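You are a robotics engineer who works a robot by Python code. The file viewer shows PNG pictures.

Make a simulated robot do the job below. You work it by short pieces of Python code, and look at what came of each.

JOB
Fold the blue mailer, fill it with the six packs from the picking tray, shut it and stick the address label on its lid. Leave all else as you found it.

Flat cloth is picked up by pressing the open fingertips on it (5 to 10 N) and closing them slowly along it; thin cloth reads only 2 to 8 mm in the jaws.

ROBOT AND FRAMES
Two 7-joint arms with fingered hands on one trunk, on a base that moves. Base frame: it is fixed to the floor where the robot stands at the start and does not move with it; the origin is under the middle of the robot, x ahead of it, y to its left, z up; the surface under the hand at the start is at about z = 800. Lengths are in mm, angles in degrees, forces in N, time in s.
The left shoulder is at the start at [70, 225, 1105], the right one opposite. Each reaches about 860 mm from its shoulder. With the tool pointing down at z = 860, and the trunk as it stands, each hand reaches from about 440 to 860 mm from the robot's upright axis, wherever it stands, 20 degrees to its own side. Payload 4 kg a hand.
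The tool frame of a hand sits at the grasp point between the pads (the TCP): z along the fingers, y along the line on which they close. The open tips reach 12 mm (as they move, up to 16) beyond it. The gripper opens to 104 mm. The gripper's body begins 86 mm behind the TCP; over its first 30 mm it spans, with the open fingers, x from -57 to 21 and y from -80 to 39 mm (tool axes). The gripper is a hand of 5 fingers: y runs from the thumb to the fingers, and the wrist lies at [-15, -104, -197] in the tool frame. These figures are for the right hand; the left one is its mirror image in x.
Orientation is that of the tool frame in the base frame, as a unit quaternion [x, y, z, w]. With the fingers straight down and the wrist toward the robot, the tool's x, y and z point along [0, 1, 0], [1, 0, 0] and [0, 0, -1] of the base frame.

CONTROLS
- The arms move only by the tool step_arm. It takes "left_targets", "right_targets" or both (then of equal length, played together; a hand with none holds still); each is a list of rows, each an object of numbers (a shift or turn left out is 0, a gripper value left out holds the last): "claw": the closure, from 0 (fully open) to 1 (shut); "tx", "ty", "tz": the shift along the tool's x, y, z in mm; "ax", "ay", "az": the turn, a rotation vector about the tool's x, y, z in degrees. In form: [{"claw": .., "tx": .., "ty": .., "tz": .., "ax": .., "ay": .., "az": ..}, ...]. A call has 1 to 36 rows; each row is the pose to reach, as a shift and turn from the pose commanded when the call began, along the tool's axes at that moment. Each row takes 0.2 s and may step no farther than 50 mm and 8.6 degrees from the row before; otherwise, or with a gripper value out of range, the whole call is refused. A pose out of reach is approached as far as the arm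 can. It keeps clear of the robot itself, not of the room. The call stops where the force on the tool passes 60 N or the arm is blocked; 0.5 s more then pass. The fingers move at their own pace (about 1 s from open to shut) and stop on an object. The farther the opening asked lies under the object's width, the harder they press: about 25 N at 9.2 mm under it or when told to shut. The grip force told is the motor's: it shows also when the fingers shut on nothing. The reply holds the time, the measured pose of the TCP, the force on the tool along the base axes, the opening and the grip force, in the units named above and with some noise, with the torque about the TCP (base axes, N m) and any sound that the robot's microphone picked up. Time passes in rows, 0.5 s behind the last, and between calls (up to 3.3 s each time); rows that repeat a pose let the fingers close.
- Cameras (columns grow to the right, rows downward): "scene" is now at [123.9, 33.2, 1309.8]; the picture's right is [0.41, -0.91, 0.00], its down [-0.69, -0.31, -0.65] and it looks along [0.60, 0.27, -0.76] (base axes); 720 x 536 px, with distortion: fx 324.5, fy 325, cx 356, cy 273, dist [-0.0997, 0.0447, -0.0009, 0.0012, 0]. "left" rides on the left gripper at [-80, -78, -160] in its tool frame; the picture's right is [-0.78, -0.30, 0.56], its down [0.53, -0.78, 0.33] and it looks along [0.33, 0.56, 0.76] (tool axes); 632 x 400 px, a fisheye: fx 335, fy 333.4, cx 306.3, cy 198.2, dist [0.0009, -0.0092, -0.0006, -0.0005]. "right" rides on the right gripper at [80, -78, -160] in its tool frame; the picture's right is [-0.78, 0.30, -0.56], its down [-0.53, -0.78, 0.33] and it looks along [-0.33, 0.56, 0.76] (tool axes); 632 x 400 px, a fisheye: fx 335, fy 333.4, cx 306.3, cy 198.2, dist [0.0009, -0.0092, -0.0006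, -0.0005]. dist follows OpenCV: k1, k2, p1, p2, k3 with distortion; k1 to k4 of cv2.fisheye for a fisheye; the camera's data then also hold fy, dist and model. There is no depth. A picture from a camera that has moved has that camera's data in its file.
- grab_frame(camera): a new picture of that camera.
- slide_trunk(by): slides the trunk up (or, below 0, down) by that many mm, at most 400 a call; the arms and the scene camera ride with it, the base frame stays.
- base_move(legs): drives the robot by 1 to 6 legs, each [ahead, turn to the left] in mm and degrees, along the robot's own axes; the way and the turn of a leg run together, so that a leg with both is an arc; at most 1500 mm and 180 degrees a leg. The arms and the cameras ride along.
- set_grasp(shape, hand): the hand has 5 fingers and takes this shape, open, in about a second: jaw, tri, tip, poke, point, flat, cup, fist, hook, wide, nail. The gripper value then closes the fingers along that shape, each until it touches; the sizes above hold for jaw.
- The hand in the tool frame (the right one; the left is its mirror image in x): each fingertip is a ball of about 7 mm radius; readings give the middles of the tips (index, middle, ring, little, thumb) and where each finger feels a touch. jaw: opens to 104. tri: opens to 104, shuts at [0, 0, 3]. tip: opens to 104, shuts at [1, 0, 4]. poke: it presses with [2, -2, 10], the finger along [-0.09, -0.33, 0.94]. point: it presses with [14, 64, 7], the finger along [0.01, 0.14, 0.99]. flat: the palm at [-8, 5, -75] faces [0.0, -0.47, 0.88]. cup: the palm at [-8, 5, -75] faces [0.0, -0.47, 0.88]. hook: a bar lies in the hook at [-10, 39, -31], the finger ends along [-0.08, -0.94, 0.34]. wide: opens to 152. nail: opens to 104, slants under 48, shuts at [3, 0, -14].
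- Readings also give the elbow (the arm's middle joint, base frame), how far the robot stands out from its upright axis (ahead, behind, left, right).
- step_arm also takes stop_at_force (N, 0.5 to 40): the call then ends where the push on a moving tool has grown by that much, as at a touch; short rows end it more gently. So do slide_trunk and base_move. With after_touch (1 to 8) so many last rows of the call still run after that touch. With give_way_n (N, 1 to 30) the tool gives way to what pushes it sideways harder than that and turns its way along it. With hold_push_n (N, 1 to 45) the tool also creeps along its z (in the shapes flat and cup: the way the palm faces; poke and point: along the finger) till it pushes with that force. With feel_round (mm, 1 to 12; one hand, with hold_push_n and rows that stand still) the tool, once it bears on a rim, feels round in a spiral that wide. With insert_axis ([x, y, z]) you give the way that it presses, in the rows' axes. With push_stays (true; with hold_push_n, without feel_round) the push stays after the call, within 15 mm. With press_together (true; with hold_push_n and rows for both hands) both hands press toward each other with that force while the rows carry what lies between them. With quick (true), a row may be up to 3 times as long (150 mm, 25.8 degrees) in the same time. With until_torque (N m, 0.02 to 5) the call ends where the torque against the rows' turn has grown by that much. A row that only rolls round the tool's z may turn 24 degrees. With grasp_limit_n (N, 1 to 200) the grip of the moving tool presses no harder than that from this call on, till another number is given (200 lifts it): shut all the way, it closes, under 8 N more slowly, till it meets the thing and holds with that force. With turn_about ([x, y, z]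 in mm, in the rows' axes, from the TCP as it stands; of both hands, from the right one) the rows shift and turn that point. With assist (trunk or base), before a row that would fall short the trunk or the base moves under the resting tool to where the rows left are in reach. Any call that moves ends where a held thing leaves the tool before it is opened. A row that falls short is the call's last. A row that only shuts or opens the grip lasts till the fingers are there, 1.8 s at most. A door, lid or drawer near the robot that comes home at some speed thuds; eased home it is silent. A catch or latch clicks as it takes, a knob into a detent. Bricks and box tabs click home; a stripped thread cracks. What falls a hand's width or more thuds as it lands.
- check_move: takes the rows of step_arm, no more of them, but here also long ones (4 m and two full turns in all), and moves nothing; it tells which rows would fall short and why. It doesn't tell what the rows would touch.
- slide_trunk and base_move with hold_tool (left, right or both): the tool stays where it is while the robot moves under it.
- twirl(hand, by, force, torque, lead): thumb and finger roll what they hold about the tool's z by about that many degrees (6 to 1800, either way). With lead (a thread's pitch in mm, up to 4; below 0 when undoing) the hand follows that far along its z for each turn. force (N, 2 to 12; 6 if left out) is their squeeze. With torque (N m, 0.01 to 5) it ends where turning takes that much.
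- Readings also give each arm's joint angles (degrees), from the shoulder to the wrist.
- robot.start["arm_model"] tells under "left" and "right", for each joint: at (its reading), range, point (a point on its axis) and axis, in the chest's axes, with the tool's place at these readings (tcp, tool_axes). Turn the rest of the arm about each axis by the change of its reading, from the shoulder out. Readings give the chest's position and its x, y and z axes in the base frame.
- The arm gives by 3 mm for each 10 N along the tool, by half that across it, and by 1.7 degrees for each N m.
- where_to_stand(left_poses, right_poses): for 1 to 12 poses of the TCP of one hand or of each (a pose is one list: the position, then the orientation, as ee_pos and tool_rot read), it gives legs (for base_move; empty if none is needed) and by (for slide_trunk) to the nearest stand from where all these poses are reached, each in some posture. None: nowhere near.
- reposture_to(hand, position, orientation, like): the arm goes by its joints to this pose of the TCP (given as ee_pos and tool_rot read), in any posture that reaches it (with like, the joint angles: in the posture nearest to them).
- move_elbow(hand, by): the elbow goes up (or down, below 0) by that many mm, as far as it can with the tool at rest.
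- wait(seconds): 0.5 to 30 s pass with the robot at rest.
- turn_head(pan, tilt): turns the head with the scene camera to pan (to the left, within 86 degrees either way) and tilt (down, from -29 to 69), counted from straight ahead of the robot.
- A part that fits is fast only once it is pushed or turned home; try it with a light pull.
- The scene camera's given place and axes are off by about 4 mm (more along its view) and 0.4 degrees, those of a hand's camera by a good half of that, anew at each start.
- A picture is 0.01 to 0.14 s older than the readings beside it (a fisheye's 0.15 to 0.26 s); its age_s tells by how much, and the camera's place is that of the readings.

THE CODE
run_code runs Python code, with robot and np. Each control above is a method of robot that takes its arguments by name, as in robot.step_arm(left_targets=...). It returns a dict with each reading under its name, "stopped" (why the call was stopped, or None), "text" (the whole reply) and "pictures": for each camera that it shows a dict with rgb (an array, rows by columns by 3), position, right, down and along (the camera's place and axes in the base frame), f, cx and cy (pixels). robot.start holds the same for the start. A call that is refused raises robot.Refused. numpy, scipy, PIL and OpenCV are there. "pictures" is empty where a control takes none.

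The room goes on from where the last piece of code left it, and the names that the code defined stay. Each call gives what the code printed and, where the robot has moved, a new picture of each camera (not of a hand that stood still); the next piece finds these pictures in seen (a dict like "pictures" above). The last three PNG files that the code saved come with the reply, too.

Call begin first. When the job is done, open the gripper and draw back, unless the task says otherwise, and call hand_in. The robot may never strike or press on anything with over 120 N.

Request:
begin()

```text
The code runs in /workdir/runs/start0.
clock: 0.0
left_ee_pos: [430.0, 383.0, 1007.8]
left_tool_rot: [0.707, 0.707, 0.0, 0.0]
left_wrist_force: [-0.3, 0.2, -0.5]
left_ft_torque: [0.01, 0.01, 0.0]
left_gripper_width: 103.4
left_gripper_force: 0.1
left_shape: jaw
left_fingertips: [[-6.6, 57.7, 3.3], [11.3, 58.8, 3.9], [27.5, 60.2, -0.6], [43.7, 56.6, -19.4], [0.3, -58.7, 2.1]]
left_joint angles: [14.3, 77.2, 14.6, 126.6, 75.5, -90.2, 32.5]
left_elbow: [104.8, 549.5, 1043.4]
right_ee_pos: [603.2, -22.6, 1060.7]
right_tool_rot: [0.708, 0.707, -0.001, 0.0]
right_wrist_force: [0.6, 1.1, 0.0]
right_ft_torque: [-0.02, -0.04, -0.02]
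right_gripper_width: 103.7
right_gripper_force: 0.0
right_shape: jaw
right_fingertips: [[6.2, 57.7, 2.7], [-11.7, 58.8, 3.7], [-28.3, 59.2, -0.3], [-43.1, 56.8, -18.5], [0.0, -58.8, 1.3]]
right_joint angles: [96.3, 17.4, -71.5, 87.0, -119.7, 95.9, -116.8]
right_elbow: [389.7, -304.8, 1144.9]
trunk travel left (down, up): [-600.0, 340.0]
robot x, y, heading: [-0.3, 0.6, 0.3]
stands out: [679.0, 270.0, 623.0, 379.0]
chest position: [-0.4, 0.4, 1104.6]
chest axes: [[1.0, 0.0, -0.0002], [0.0, 1.0, -0.0002], [0.0002, 0.0002, 1.0]]
head pan, tilt: [24.1, 49.1]
at 0 s; pictures: scene, right, left
```

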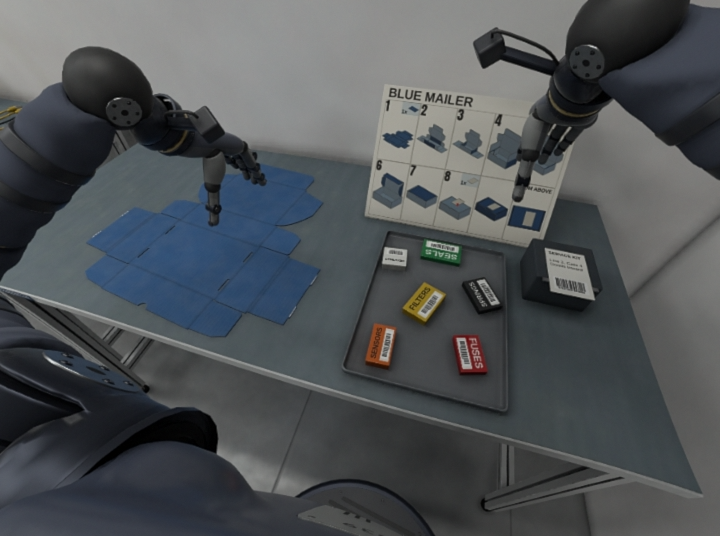

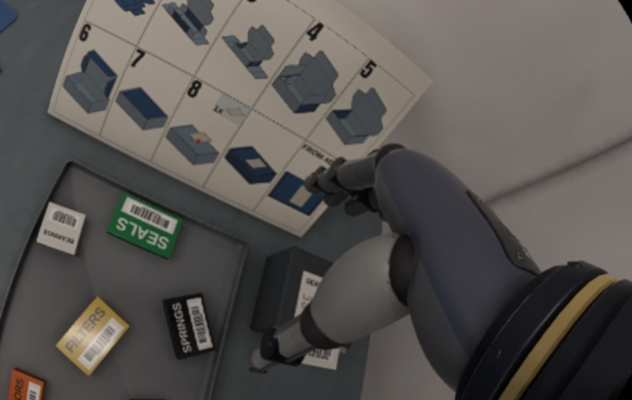

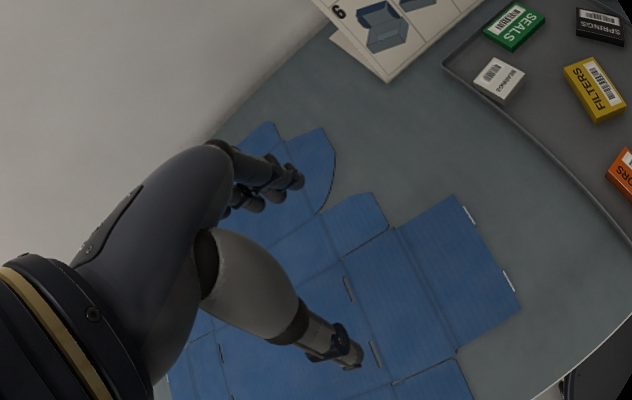

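```python
import os, json, cv2
from PIL import Image
print(robot.start.keys())
for k,v in robot.start['pictures'].items():
    print(k, {a:(b if a!='rgb' else b.shape) for a,b in v.items()})
print(json.dumps(robot.start['arm_model']))
print(os.getcwd(), os.listdir('.'))
im=robot.start['pictures']['scene']['rgb']
Image.fromarray(im[70:260,350:590]).resize((1440,1140),Image.LANCZOS).save('a.png')
Image.fromarray(im[130:360,60:350]).resize((1450,1150),Image.LANCZOS).save('b.png')
```

```text
dict_keys(['stopped', 'text', 'clock', 'left_ee_pos', 'left_tool_rot', 'left_wrist_force', 'left_ft_torque', 'left_gripper_width', 'left_gripper_force', 'left_shape', 'left_fingertips', 'left_joint angles', 'left_elbow', 'right_ee_pos', 'right_tool_rot', 'right_wrist_force', 'right_ft_torque', 'right_gripper_width', 'right_gripper_force', 'right_shape', 'right_fingertips', 'right_joint angles', 'right_elbow', 'trunk travel left (down, up)', 'robot x, y, heading', 'stands out', 'chest position', 'chest axes', 'head pan, tilt', 'pictures', 'arm_model'])
scene {'position': array([ 123.9,   33.2, 1309.8]), 'right': array([ 4.089e-01, -9.126e-01,  1.000e-04]), 'down': array([-0.6903, -0.3094, -0.6541]), 'along': array([ 0.5969,  0.2674, -0.7564]), 'f': 324.5, 'cx': 356.0, 'cy': 273.0, 'fy': 325.0, 'dist': array([-0.0997,  0.0447, -0.0009,  0.0012,  0.    ]), 'model': 'radial', 'age_s': 0.041, 'rgb': (536, 720, 3)}
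right {'position': array([ 525.9,   57.8, 1220.1]), 'right': array([ 0.2945, -0.7759,  0.5578]), 'down': array([-0.7769, -0.5342, -0.3331]), 'along': array([ 0.5566, -0.3354, -0.7601]), 'f': 335.0, 'cx': 306.3, 'cy': 198.2, 'fy': 333.4, 'dist': array([ 0.0009, -0.0092, -0.0006, -0.0005]), 'model': 'fisheye', 'age_s': 0.213, 'rgb': (400, 632, 3)}
left {'position': array([ 352.5,  302.4, 1167.5]), 'right': array([-0.2946, -0.7765, -0.557 ]), 'down': array([-0.7772,  0.5338, -0.3332]), 'along': array([ 0.556 ,  0.3348, -0.7608]), 'f': 335.0, 'cx': 306.3, 'cy': 198.2, 'fy': 333.4, 'dist': array([ 0.0009, -0.0092, -0.0006, -0.0005]), 'model': 'fisheye', 'age_s': 0.232, 'rgb': (400, 632, 3)}
{"left": {"at": [14.26, 77.23, 14.64, 126.59, 75.45, -90.22, 32.45], "range": [[-66.0, 170.0], [-23.0, 147.0], [-147.0, 147.0], [2.0, 144.0], [-164.0, 164.0], [-115.0, 115.0], [-172.0, 172.0]], "point": [[69.8, 154.8, 0.1], [69.8, 224.8, 0.1], [75.2, 321.4, -21.1], [105.3, 547.8, -61.0], [183.3, 510.9, -8.0], [324.9, 397.7, 99.7], [358.0, 397.8, 55.7]], "axis": [[0.0, -1.0, -0.0002], [0.9691, 0.0, 0.2465], [-0.0545, -0.9753, 0.214], [0.4775, -0.2137, -0.8522], [-0.6716, 0.5367, -0.5109], [-0.4284, -0.8438, -0.3232], [-0.6019, -0.0002, 0.7986]], "slides": [false, false, false, false, false, false, false], "tcp": [429.3, 382.8, -97.6], "tool_axes": [[-0.0001, 1.0, 0.0002], [1.0, 0.0001, 0.0001], [0.0001, 0.0002, -1.0]]}, "right": {"at": [96.26, 17.44, -71.46, 87.0, -119.75, 95.88, -116.84], "range": [[-66.0, 170.0], [-23.0, 147.0], [-147.0, 147.0], [2.0, 144.0], [-164.0, 164.0], [-115.0, 115.0], [-172.0, 172.0]], "point": [[69.8, -155.2, 0.1], [69.8, -225.2, 0.0], [163.7, -254.9, 10.4], [387.7, -306.0, 41.4], [435.9, -224.9, 78.0], [498.5, -37.8, 152.3], [531.6, -37.8, 108.3]], "axis": [[0.0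, -1.0, -0.0002], [0.1092, 0.0002, -0.994], [0.9483, -0.2998, 0.1042], [-0.1983, -0.3035, 0.932], [0.2971, 0.8875, 0.3522], [-0.7125, 0.4517, -0.5369], [0.6019, 0.0001, -0.7986]], "slides": [false, false, false, false, false, false, false], "tcp": [603.0, -22.8, -45.0], "tool_axes": [[0.0001, 1.0, 0.0002], [1.0, -0.0001, 0.0], [0.0, 0.0002, -1.0]]}}
/workdir/runs/start0 ['now.json', '.link', '.new', '.mark', '.shown', 'printed.txt', 'pics']
at 0 s; pictures: a.png, b.png
```

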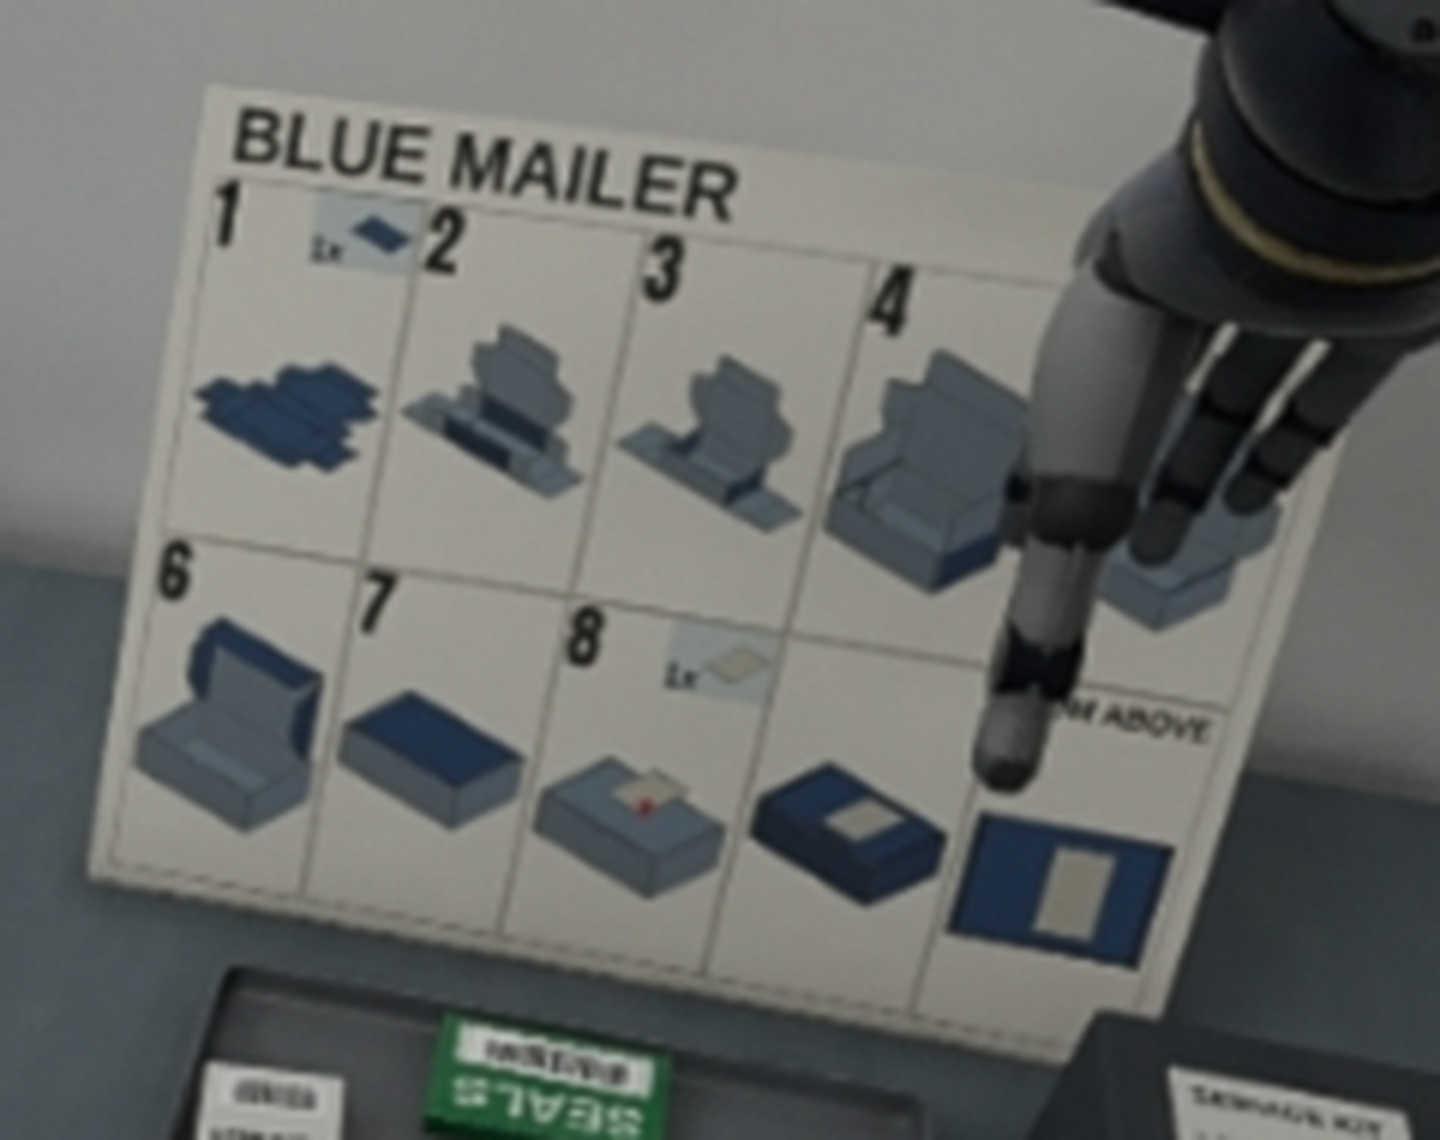

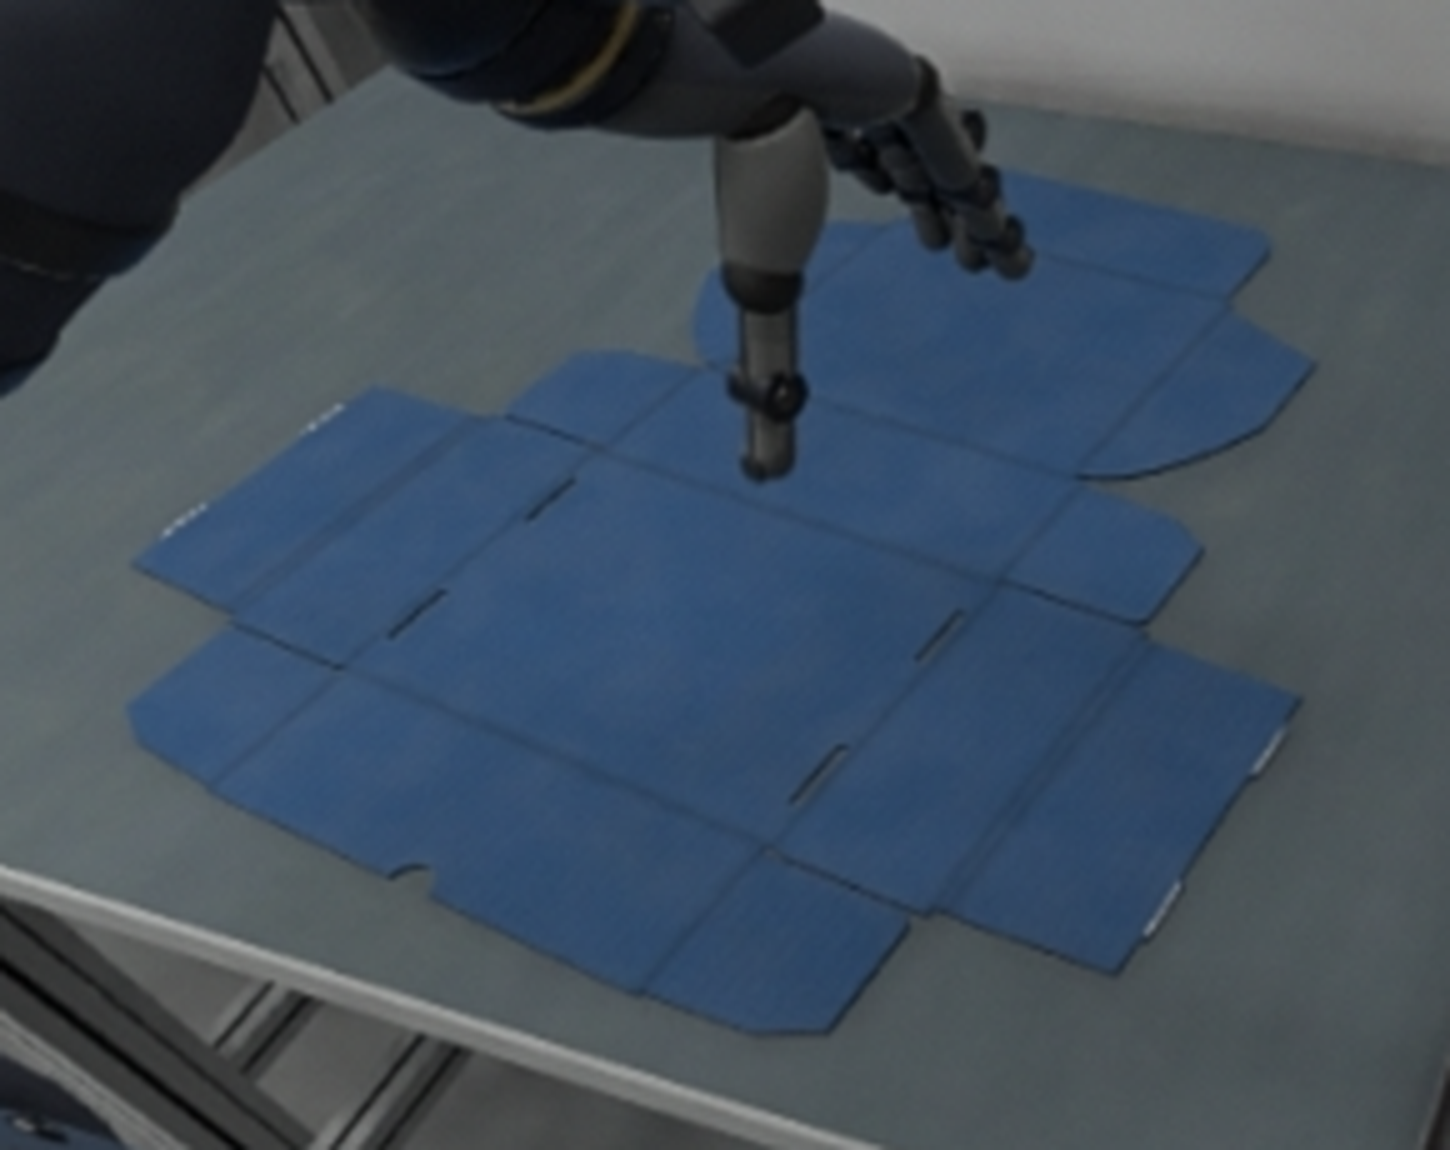

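```python
lib = r'''
import numpy as np, cv2, json
from PIL import Image, ImageDraw
from scipy.spatial.transform import Rotation as Rot, Slerp
np.set_printoptions(precision=1, suppress=True, linewidth=170)
def Kmat(c): return np.array([[c['f'],0,c['cx']],[0,c.get('fy',c['f']),c['cy']],[0,0,1.]])
def Rcam(c): return np.array([c['right'],c['down'],c['along']],float)
def proj(c,P):
    P=np.asarray(P,float).reshape(-1,3)
    X=(P-np.asarray(c['position']))@Rcam(c).T
    d=np.asarray(c['dist'],float)
    if c['model']=='fisheye':
        r=np.hypot(X[:,0],X[:,1])+1e-12; th=np.arctan2(r,X[:,2])
        td=th*(1+d[0]*th**2+d[1]*th**4+d[2]*th**6+d[3]*th**8)
        x=X[:,0]/r*td; y=X[:,1]/r*td
        bad=th>1.6
    else:
        z=np.maximum(X[:,2],1e-6)
        a=X[:,0]/z;b=X[:,1]/z;r2=a*a+b*b
        k=1+d[0]*r2+d[1]*r2**2+d[4]*r2**3
        x=a*k+2*d[2]*a*b+d[3]*(r2+2*a*a); y=b*k+d[2]*(r2+2*b*b)+2*d[3]*a*b
        bad=(X[:,2]<1)|(r2>4)
    uv=np.stack([c['f']*x+c['cx'],c['fy']*y+c['cy']],1)
    uv[bad]=-1e4
    return uv
def ray(c,uv):
    uv=np.asarray(uv,float).reshape(-1,1,2)
    if c['model']=='fisheye':
        d=np.asarray(c['dist'],float)
        x=(uv[:,0,0]-c['cx'])/c['f'];y=(uv[:,0,1]-c['cy'])/c['fy']
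        td=np.hypot(x,y)+1e-12;th=td.copy()
        for _ in range(20):
            th=td/(1+d[0]*th**2+d[1]*th**4+d[2]*th**6+d[3]*th**8)
        v=np.stack([np.sin(th)*x/td,np.sin(th)*y/td,np.cos(th)],1)
    else:
        n=cv2.undistortPointsIter(uv,Kmat(c),np.asarray(c['dist'],float),None,None,(3,50,1e-9))[:,0]
        v=np.c_[n,np.ones(len(n))]
    v=v@Rcam(c)
    return v/np.linalg.norm(v,axis=1,keepdims=True)
def onplane(c,uv,z=800.):
    v=ray(c,uv);p=np.asarray(c['position'],float)
    return p+v*((z-p[2])/v[:,2])[:,None]
def triang(obs):
    A=np.zeros((3,3));b=np.zeros(3)
    for c,uv in obs:
        v=ray(c,uv)[0];M=np.eye(3)-np.outer(v,v);A+=M;b+=M@np.asarray(c['position'])
    p=np.linalg.solve(A,b)
    return p,[np.linalg.norm(proj(c,p)[0]-uv) for c,uv in obs]
def gain(im,g=None):
    im=im.astype(np.float32)
    if g is None: g=235/max(np.percentile(im,99),60)
    return np.clip(im*g,0,255).astype(np.uint8)
def ortho(c,x0,x1,y0,y1,z=800.,s=2.,grid=50,name=None,g=None):
    # picture up = +x, picture left = +y
    H=int((x1-x0)*s);W=int((y1-y0)*s)
    xs=x1-(np.arange(H)+.5)/s;ys=y1-(np.arange(W)+.5)/s
    X,Y=np.meshgrid(xs,ys,indexing='ij')
    uv=proj(c,np.stack([X,Y,np.full_like(X,z)],-1)).reshape(H,W,2).astype(np.float32)
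    im=gain(cv2.remap(c['rgb'],uv[...,0],uv[...,1],cv2.INTER_CUBIC),g)
    if grid:
        im=im.copy()
        for x in np.arange(np.ceil(x0/grid)*grid,x1,grid):
            r=int((x1-x)*s);cv2.putText(im,str(int(x)),(2,r+4),0,.45,(255,255,0),1)
            for y in np.arange(np.ceil(y0/grid)*grid,y1,grid):
                cv2.drawMarker(im,(int((y1-y)*s),r),(255,255,0),cv2.MARKER_CROSS,7,1)
        for y in np.arange(np.ceil(y0/grid)*grid,y1,grid):
            cv2.putText(im,str(int(y)),(int((y1-y)*s)-14,12),0,.45,(255,255,0),1)
    if name: Image.fromarray(im).save(name)
    return im
def pinview(c,target,fov=50,size=(1000,800),up=(0,0,1),name=None,g=None):
    p=np.asarray(c['position'],float);a=np.asarray(target,float)-p;a/=np.linalg.norm(a)
    r=np.cross(a,up);r/=np.linalg.norm(r);d=np.cross(a,r)
    W,H=size;f=W/2/np.tan(np.radians(fov/2))
    U,V=np.meshgrid(np.arange(W)-W/2,np.arange(H)-H/2)
    P=p+300*(a+U[...,None]/f*r+V[...,None]/f*d)
    uv=proj(c,P).reshape(H,W,2).astype(np.float32)
    im=gain(cv2.remap(c['rgb'],uv[...,0],uv[...,1],cv2.INTER_CUBIC),g)
    if name: Image.fromarray(im).save(name)
    return dict(rgb=im,position=p,right=r,down=d,along=a,f=f,fy=f,cx=W/2,cy=H/2,dist=np.zeros(5),model='radial')
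def crop(c,x0,y0,x1,y1,s=4,name='c.png',g=None):
    im=gain(c['rgb'][y0:y1,x0:x1],g)
    Image.fromarray(im).resize(((x1-x0)*s,(y1-y0)*s),Image.LANCZOS).save(name)
'''
open('lib.py','w').write(lib); exec(lib)
S0=robot.start['pictures']
ortho(S0['scene'],200,900,-450,850,s=1.1,name='a.png')
ortho(S0['left'],250,800,50,750,s=1.6,name='b.png')
```

```text
at 0 s; pictures: a.png, b.png
```

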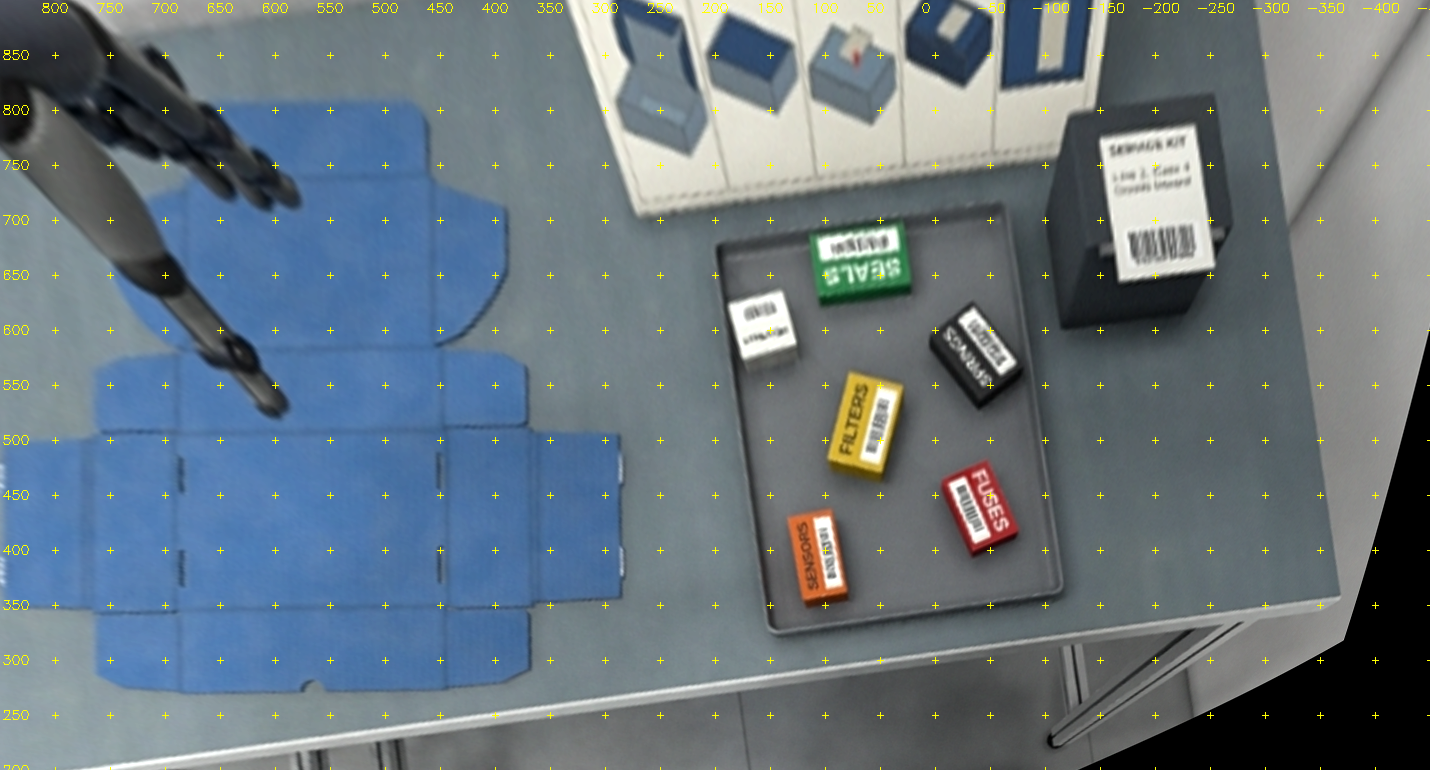

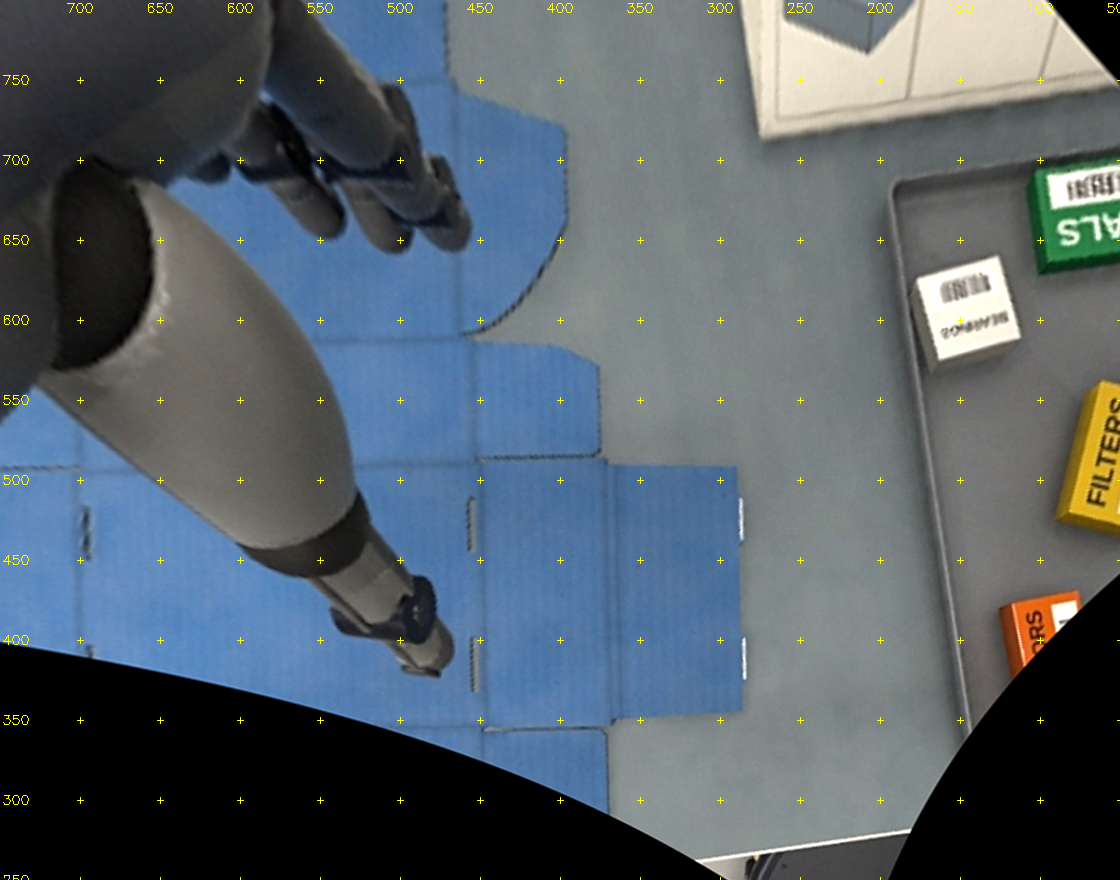

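```python
lib2 = r'''
ST={'r':robot.start} if 'ST' not in globals() else ST
CMD={} if 'CMD' not in globals() else CMD
def upd(r):
    ST['r']=r; return r
def meas(h):
    r=ST['r']; return np.array(r[h+'_ee_pos'],float), Rot.from_quat(r[h+'_tool_rot'])
def cmd(h):
    return CMD[h] if CMD.get(h) is not None else meas(h)
def forget(h=None):
    for k in (['left','right'] if h is None else [h]): CMD[k]=None
def rep(r=None,hs=('left','right')):
    r=r or ST['r']
    s='t=%.1f stopped=%s'%(r['clock'],r['stopped'])
    for h in hs:
        s+='\n  %s p=%s F=%s w=%.1f g=%.1f'%(h,np.array(r[h+'_ee_pos']),np.array(r[h+'_wrist_force']),r[h+'_gripper_width'],r[h+'_gripper_force'])
    std=('clock','left_ee_pos','right_ee_pos')
    for l in r['text'].split('\n'):
        k=l.split(':')[0]
        if k in ('clock','stands out','chest position','chest axes','head pan, tilt','trunk travel left (down, up)','robot x, y, heading'): continue
        if any(k==h+'_'+n for h in('left','right') for n in('ee_pos','tool_rot','wrist_force','ft_torque','gripper_width','gripper_force','shape','fingertips','joint angles','elbow')): continue
        if l.startswith('at ') and 'pictures' in l: continue
        s+='\n  | '+l
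    print(s)
def interp(p0,R0,way,step,ang):
    # way: list of (pos,Rot[,claw]); returns list per segment of counts
    ns=[]
    for w in way:
        p,R=np.asarray(w[0],float),w[1]
        ns.append(max(1,int(np.ceil(max(np.linalg.norm(p-p0)/step,np.degrees((R0.inv()*R).magnitude())/ang)-1e-6))))
        p0,R0=p,R
    return ns
def expand(p0,R0,way,ns):
    out=[]
    for w,n in zip(way,ns):
        p,R=np.asarray(w[0],float),w[1]
        rv=(R0.inv()*R).as_rotvec()
        for i in range(1,n+1):
            out.append((p0+(p-p0)*i/n,R0*Rot.from_rotvec(rv*i/n),w[2] if len(w)>2 else None))
        p0,R0=p,R
    return out
def torows(p0,R0,poses):
    rows=[]
    for w in poses:
        p,R=w[0],w[1]
        t=R0.inv().apply(np.asarray(p,float)-p0);a=np.degrees((R0.inv()*R).as_rotvec())
        row=dict(tx=float(t[0]),ty=float(t[1]),tz=float(t[2]),ax=float(a[0]),ay=float(a[1]),az=float(a[2]))
        if len(w)>2 and w[2] is not None: row['claw']=float(w[2])
        rows.append(row)
    return rows
def go(left=None,right=None,step=35,ang=7,hold=0,quiet=False,**kw):
    ways={h:w for h,w in(('left',left),('right',right)) if w is not None}
    nss={h:interp(*cmd(h),w,step,ang) for h,w in ways.items()}
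    if len(ways)==2:
        assert len(left)==len(right)
        m=[max(a,b) for a,b in zip(nss['left'],nss['right'])];nss={h:m for h in ways}
    P={h:expand(*cmd(h),w,nss[h]) for h,w in ways.items()}
    for h in P: P[h]+= [P[h][-1]]*hold
    n=len(next(iter(P.values())))
    for i in range(0,n,36):
        args={h+'_targets':torows(*cmd(h),P[h][i:i+36]) for h in P}
        r=upd(robot.step_arm(**args,**kw))
        bad=False
        for h in P:
            last=P[h][i:i+36][-1]
            if r['stopped'] or 'hold_push_n' in kw or 'give_way_n' in kw or 'short' in r['text']: CMD[h]=None; bad=bad or bool(r['stopped']) or 'short' in r['text']
            else:
                CMD[h]=(np.array(last[0]),last[1])
        if bad: break
    if not quiet or r['stopped']: rep(r,tuple(ways))
    return r
def chk(h,way,step=35,ang=7):
    r=robot.check_move(**{h+'_targets':torows(*cmd(h),way)})
    return r['text'] if isinstance(r,dict) else r
def Rzy(z,y):
    z=np.asarray(z,float);z=z/np.linalg.norm(z);y=np.asarray(y,float);y=y-z*(y@z);y/=np.linalg.norm(y)
    return Rot.from_matrix(np.stack([np.cross(y,z),y,z],1))
RD=Rzy([0,0,-1],[1,0,0])
def rx(a): return Rot.from_euler('x',a,degrees=True)
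def ry(a): return Rot.from_euler('y',a,degrees=True)
def rz(a): return Rot.from_euler('z',a,degrees=True)
def grab(n):
    r=robot.grab_frame(camera=n); return r['pictures'][n]
'''
open('lib2.py','w').write(lib2); exec(lib2)
ims=[]
for pan,tilt in [(80,45),(-75,45),(45,65)]:
    r=upd(robot.turn_head(pan=pan,tilt=tilt))
    c=r['pictures'].get('scene') or grab('scene')
    ims.append(gain(c['rgb']))
print(r['text'])
Image.fromarray(np.hstack(ims[:2])).save('a.png')
crop(S0['right'],30,0,450,250,s=3,name='b.png')
```

```text
clock: 6.8
left_ee_pos: [429.9, 383.0, 1007.8]
left_tool_rot: [0.707, 0.707, 0.0, 0.0]
left_wrist_force: [-1.1, -0.2, 0.6]
left_ft_torque: [-0.05, 0.03, 0.01]
left_gripper_width: 103.4
left_gripper_force: 0.2
left_shape: jaw
left_fingertips: [[-6.6, 57.7, 3.3], [11.3, 58.8, 3.9], [27.5, 60.2, -0.6], [43.7, 56.6, -19.4], [0.3, -58.7, 2.1]]
left_joint angles: [14.3, 77.2, 14.6, 126.6, 75.5, -90.2, 32.5]
left_elbow: [104.8, 549.5, 1043.4]
right_ee_pos: [603.2, -22.6, 1060.7]
right_tool_rot: [0.708, 0.707, -0.001, 0.0]
right_wrist_force: [0.2, 0.2, 0.3]
right_ft_torque: [0.03, -0.01, -0.03]
right_gripper_width: 103.7
right_gripper_force: 0.2
right_shape: jaw
right_fingertips: [[6.2, 57.7, 2.7], [-11.7, 58.8, 3.7], [-28.3, 59.2, -0.3], [-43.1, 56.8, -18.5], [0.0, -58.8, 1.3]]
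right_joint angles: [96.3, 17.4, -71.5, 87.0, -119.7, 95.9, -116.8]
right_elbow: [389.7, -304.8, 1144.9]
trunk travel left (down, up): [-600.0, 340.0]
robot x, y, heading: [-0.3, 0.6, 0.3]
stands out: [679.0, 270.0, 623.0, 379.0]
chest position: [-0.4, 0.4, 1104.6]
chest axes: [[1.0, 0.0, -0.0001], [0.0, 1.0, -0.0002], [0.0001, 0.0002, 1.0]]
head pan, tilt: [44.9, 65.0]
at 7 s; pictures: scene, a.png, b.png
```

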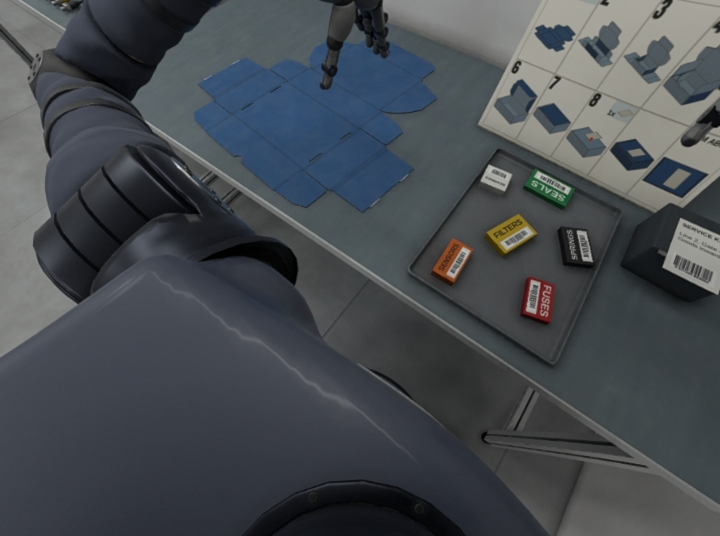

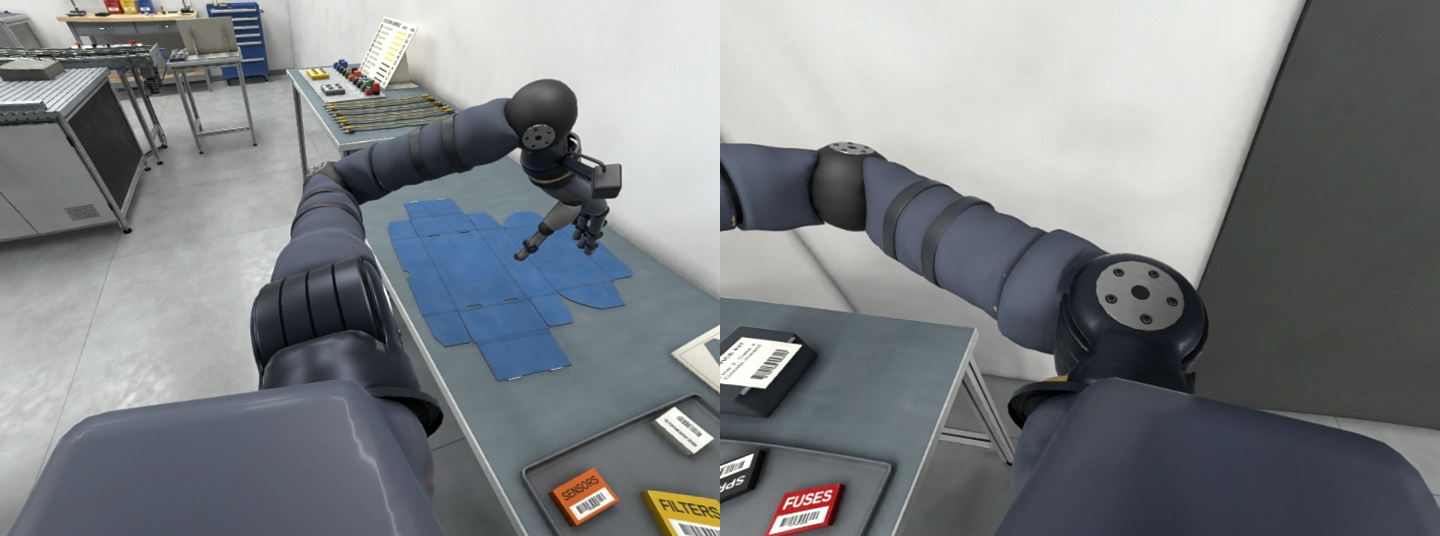

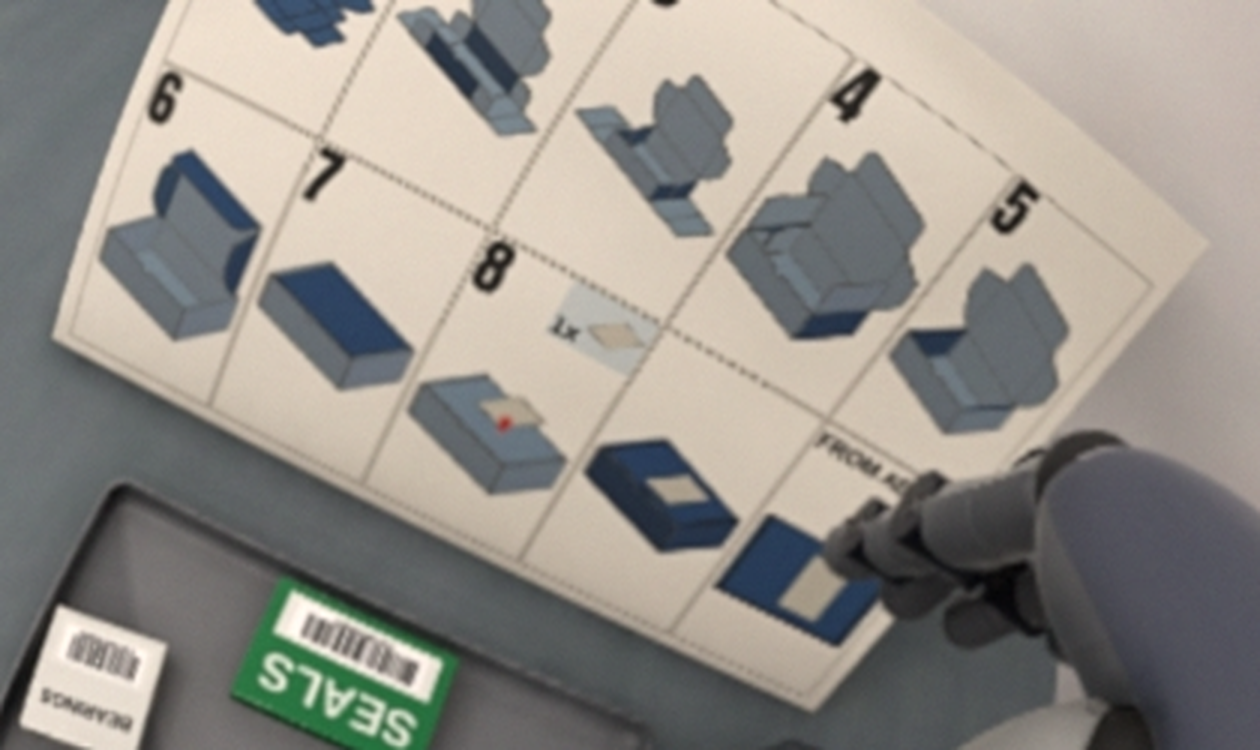

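```python
sc,rc=S0['scene'],S0['right']
def sp(u,v): return (350+u/6-0.5,70+v/6-0.5)
def rp(u,v): return (30+u/3-.5,v/3-.5)
pts={'BL':(sp(88,880),rp(53,336)),'red':(sp(646,806),rp(505,424)),'n4':(sp(890,303),rp(853,97)),'n6':(sp(174,570),rp(164,97)),'x4':(sp(786,634),rp(668,325))}
PP={}
for k,(a,b) in pts.items():
    p,e=triang([(sc,a),(rc,b)]);PP[k]=p;print(k,p,e)
A=np.array(list(PP.values()));m=A.mean(0);n=np.linalg.svd(A-m)[2][2];n*=np.sign(n[2]);print(m,n*100)
def hit(c,uv,m,n):
    v=ray(c,uv)[0];p=c['position'];return p+v*((m-p)@n/(v@n))
print(hit(sc,sp(207,85),m,n),hit(rc,rp(1210,243),m,n),hit(rc,rp(815,712),m,n))
```

```text
BL [707.3 275.1 797.5] [np.float64(1.3104507065766329), np.float64(2.159194073880225)]
red [771.6  67.5 853.9] [np.float64(0.08121406418466409), np.float64(0.1922478448329115)]
n4 [ 895.6   35.7 1007.9] [np.float64(0.8295058952422074), np.float64(1.2889874596639066)]
n6 [770.4 267.  907.9] [np.float64(1.1178141386568263), np.float64(1.915124881067579)]
x4 [821.5  36.  910.1] [np.float64(0.4613668173506902), np.float64(0.7212814220482198)]
[793.3 136.3 895.5] [-81.1 -14.9  56.6]
[ 871.3  298.9 1050. ] [ 949.9 -136.9 1047.7] [ 771.8 -147.6  790. ]
at 7 s; pictures: none, as the robot has not moved
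```

```python
SHm,SHn=m,n
CAMOFF={'right':np.array([80,-78,-160.]),'left':np.array([-80,-78,-160.])}
R=rz(15)*ry(-8)*RD
cam=np.array([600,110,1120.])
p=cam-R.apply(CAMOFF['right'])
tips=p+R.apply([[24,74,11],[-58,74,11],[24,-68,11],[-58,-68,11]])
print(p,(tips-m)@n)
print(chk('right',[(p,R)]))
```

```text
[716.8  58.5 972.4] [ 56.9  51.6 161.3 155.9]
every row is in reach
right fingertips at the last pose, as now bent (base frame): [[771.0, 80.0, 977.0], [777.0, 63.0, 976.0], [780.0, 47.0, 980.0], [780.0, 31.0, 999.0], [661.0, 44.0, 962.0]]
at 7 s; pictures: scene
```

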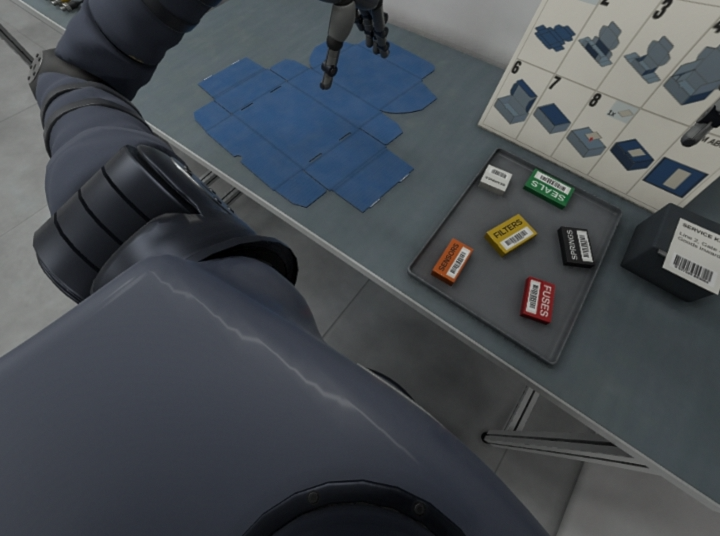

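```python
def planeview(c,o,ex,ey,W,H,s=3,name=None,g=None):
    # o: top-left corner, ex to the right, ey downward
    U,V=np.meshgrid((np.arange(int(W*s))+.5)/s,(np.arange(int(H*s))+.5)/s)
    P=np.asarray(o)+U[...,None]*np.asarray(ex)+V[...,None]*np.asarray(ey)
    uv=proj(c,P).reshape(*U.shape,2).astype(np.float32)
    im=gain(cv2.remap(c['rgb'],uv[...,0],uv[...,1],cv2.INTER_CUBIC),g)
    if name: Image.fromarray(im).save(name)
    return im
ex=np.cross([0,0,1],n);ex/=np.linalg.norm(ex);ey=np.cross(ex,n);print(ex*100,ey*100)
o=np.array([871.3,298.9,1050.])-10*ex-10*ey
r=go(right=[(p+[-15,0,10],R)],hold=2)
c1=grab('right');planeview(c1,o,ex,ey,470,330,3,'a.png')
r=go(right=[(p+[-5,-130,0],rz(-8)*R)],hold=2)
c2=grab('right');planeview(c2,o,ex,ey,470,330,3,'b.png')
```

```text
[ 18.1 -98.3   0. ] [-55.7 -10.3 -82.4]
t=8.6 stopped=None
  right p=[701.7  58.9 980.9] F=[-0.1 -0.3 -0.5] w=103.6 g=0.0
  | left_mean force: [-0.33, 0.01, 0.06]
  | right_mean force: [0.1, 0.03, -0.03]
  | right joints allow a turn about the tool's z of: [60.0, -20.0]
t=10.1 stopped=None
  right p=[713.9 -71.5 968.7] F=[-0.2 -0.4  0.3] w=103.6 g=0.0
  | left_mean force: [-0.15, -0.28, -0.53]
  | right_mean force: [0.16, -0.33, -0.02]
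  | right joints allow a turn about the tool's z of: [80.0, -30.0]
at 10 s; pictures: scene, right, a.png, b.png
```

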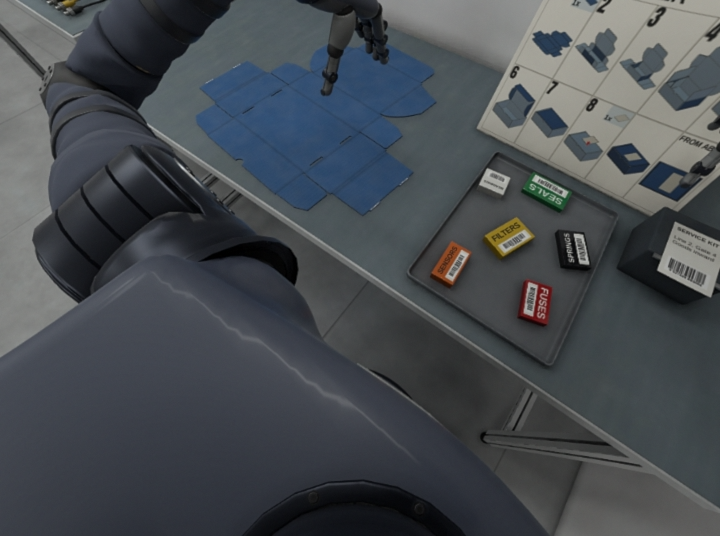

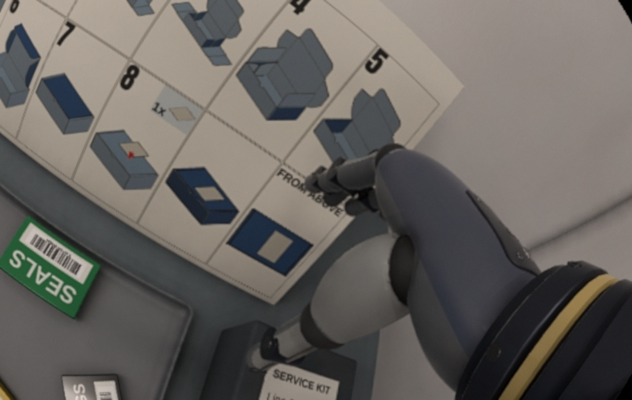

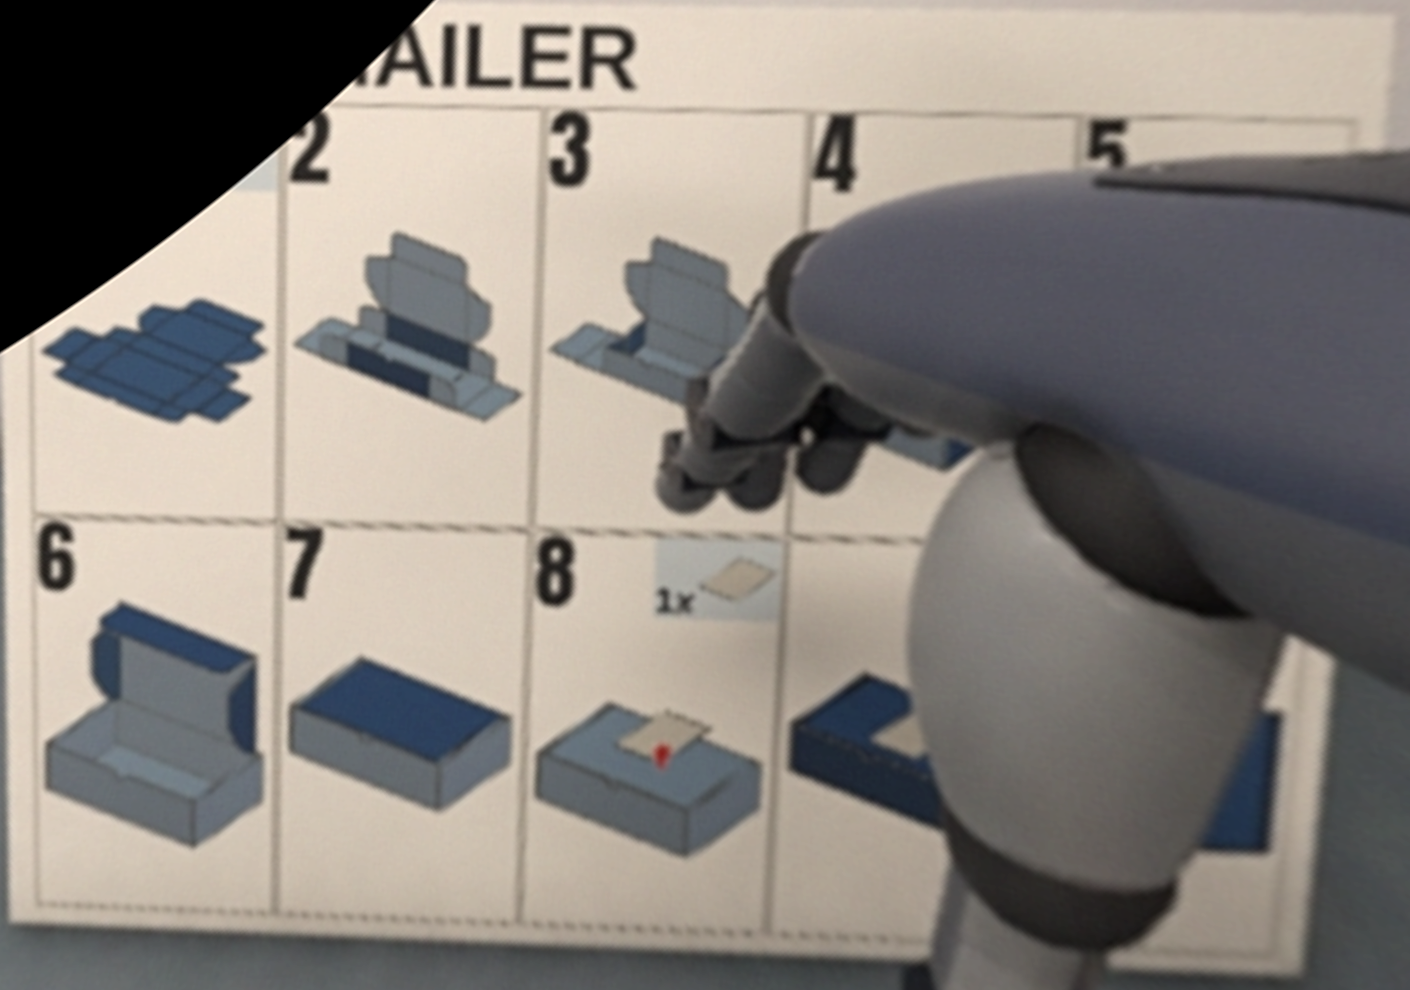

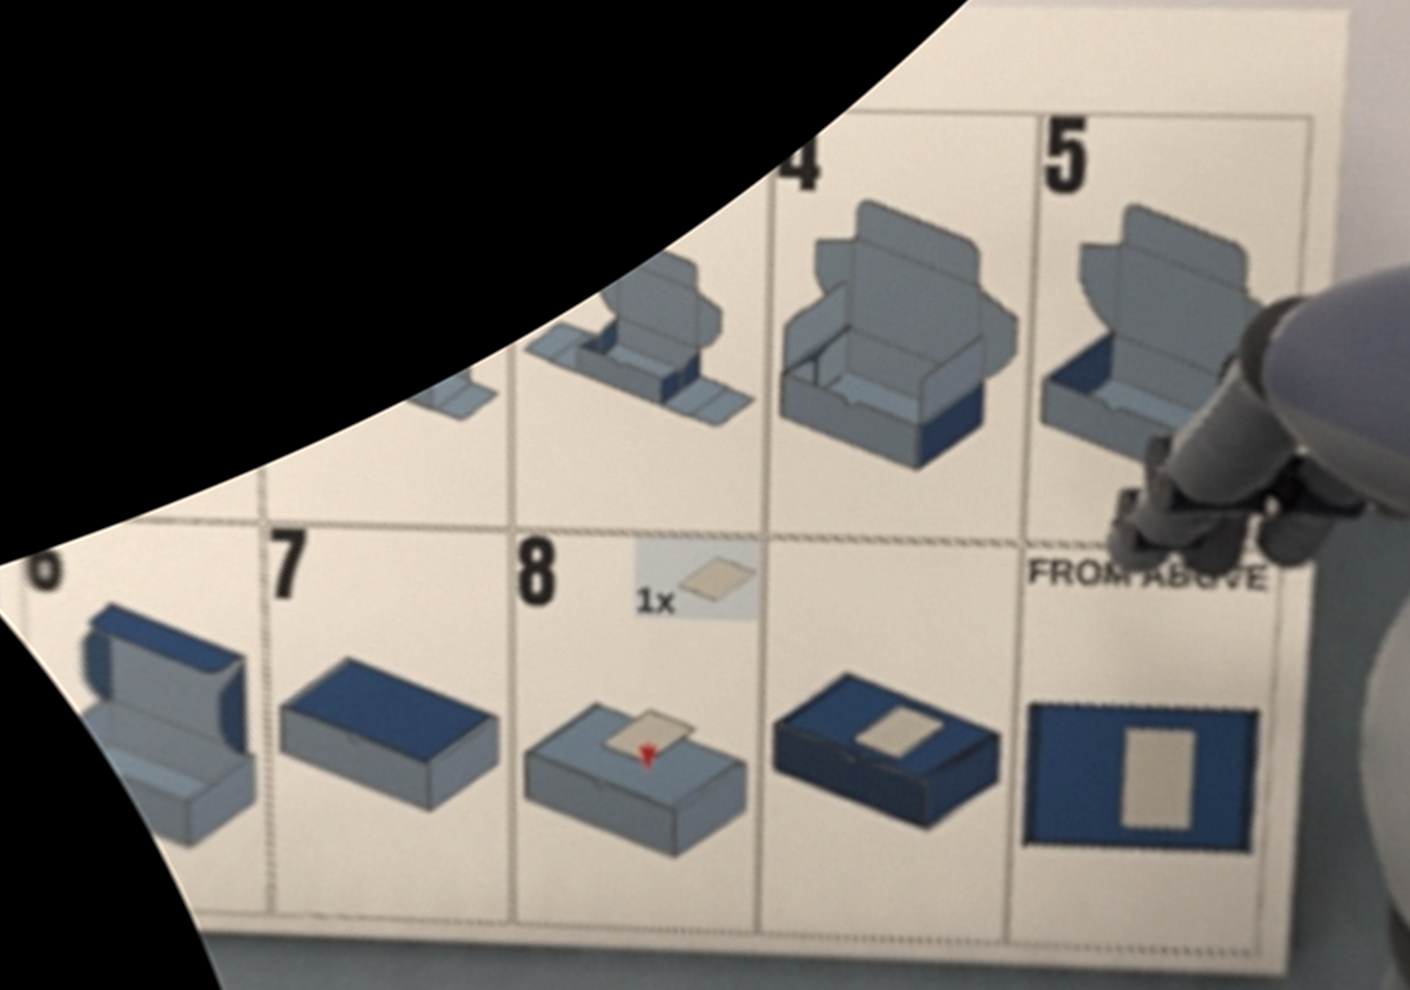

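```python
SHEET=c2
r=go(right=[(np.array([600,-120,1040.]),RD),(np.array([500,-250,1040.]),rz(10)*RD)])
fl=[]
for pan in (86,-86):
    r=upd(robot.turn_head(pan=pan,tilt=35)); c=grab('scene'); fl.append(c)
a=ortho(fl[0],-1500,1000,-200,2300,z=0,s=.3,grid=250)
b=ortho(fl[1],-1500,1000,-1500,200,z=0,s=.3,grid=250)
Image.fromarray(np.hstack([a,b])).save('a.png')
Image.fromarray(np.hstack([gain(c['rgb']) for c in fl])).save('b.png')
```

```text
t=12.3 stopped=None
  right p=[ 499.5 -251.2 1039.2] F=[ 0.5 -0.3 -0.3] w=103.6 g=0.1
  | right joints allow a turn about the tool's z of: [320.0, -20.0]
at 17 s; pictures: scene, right, a.png, b.png
```

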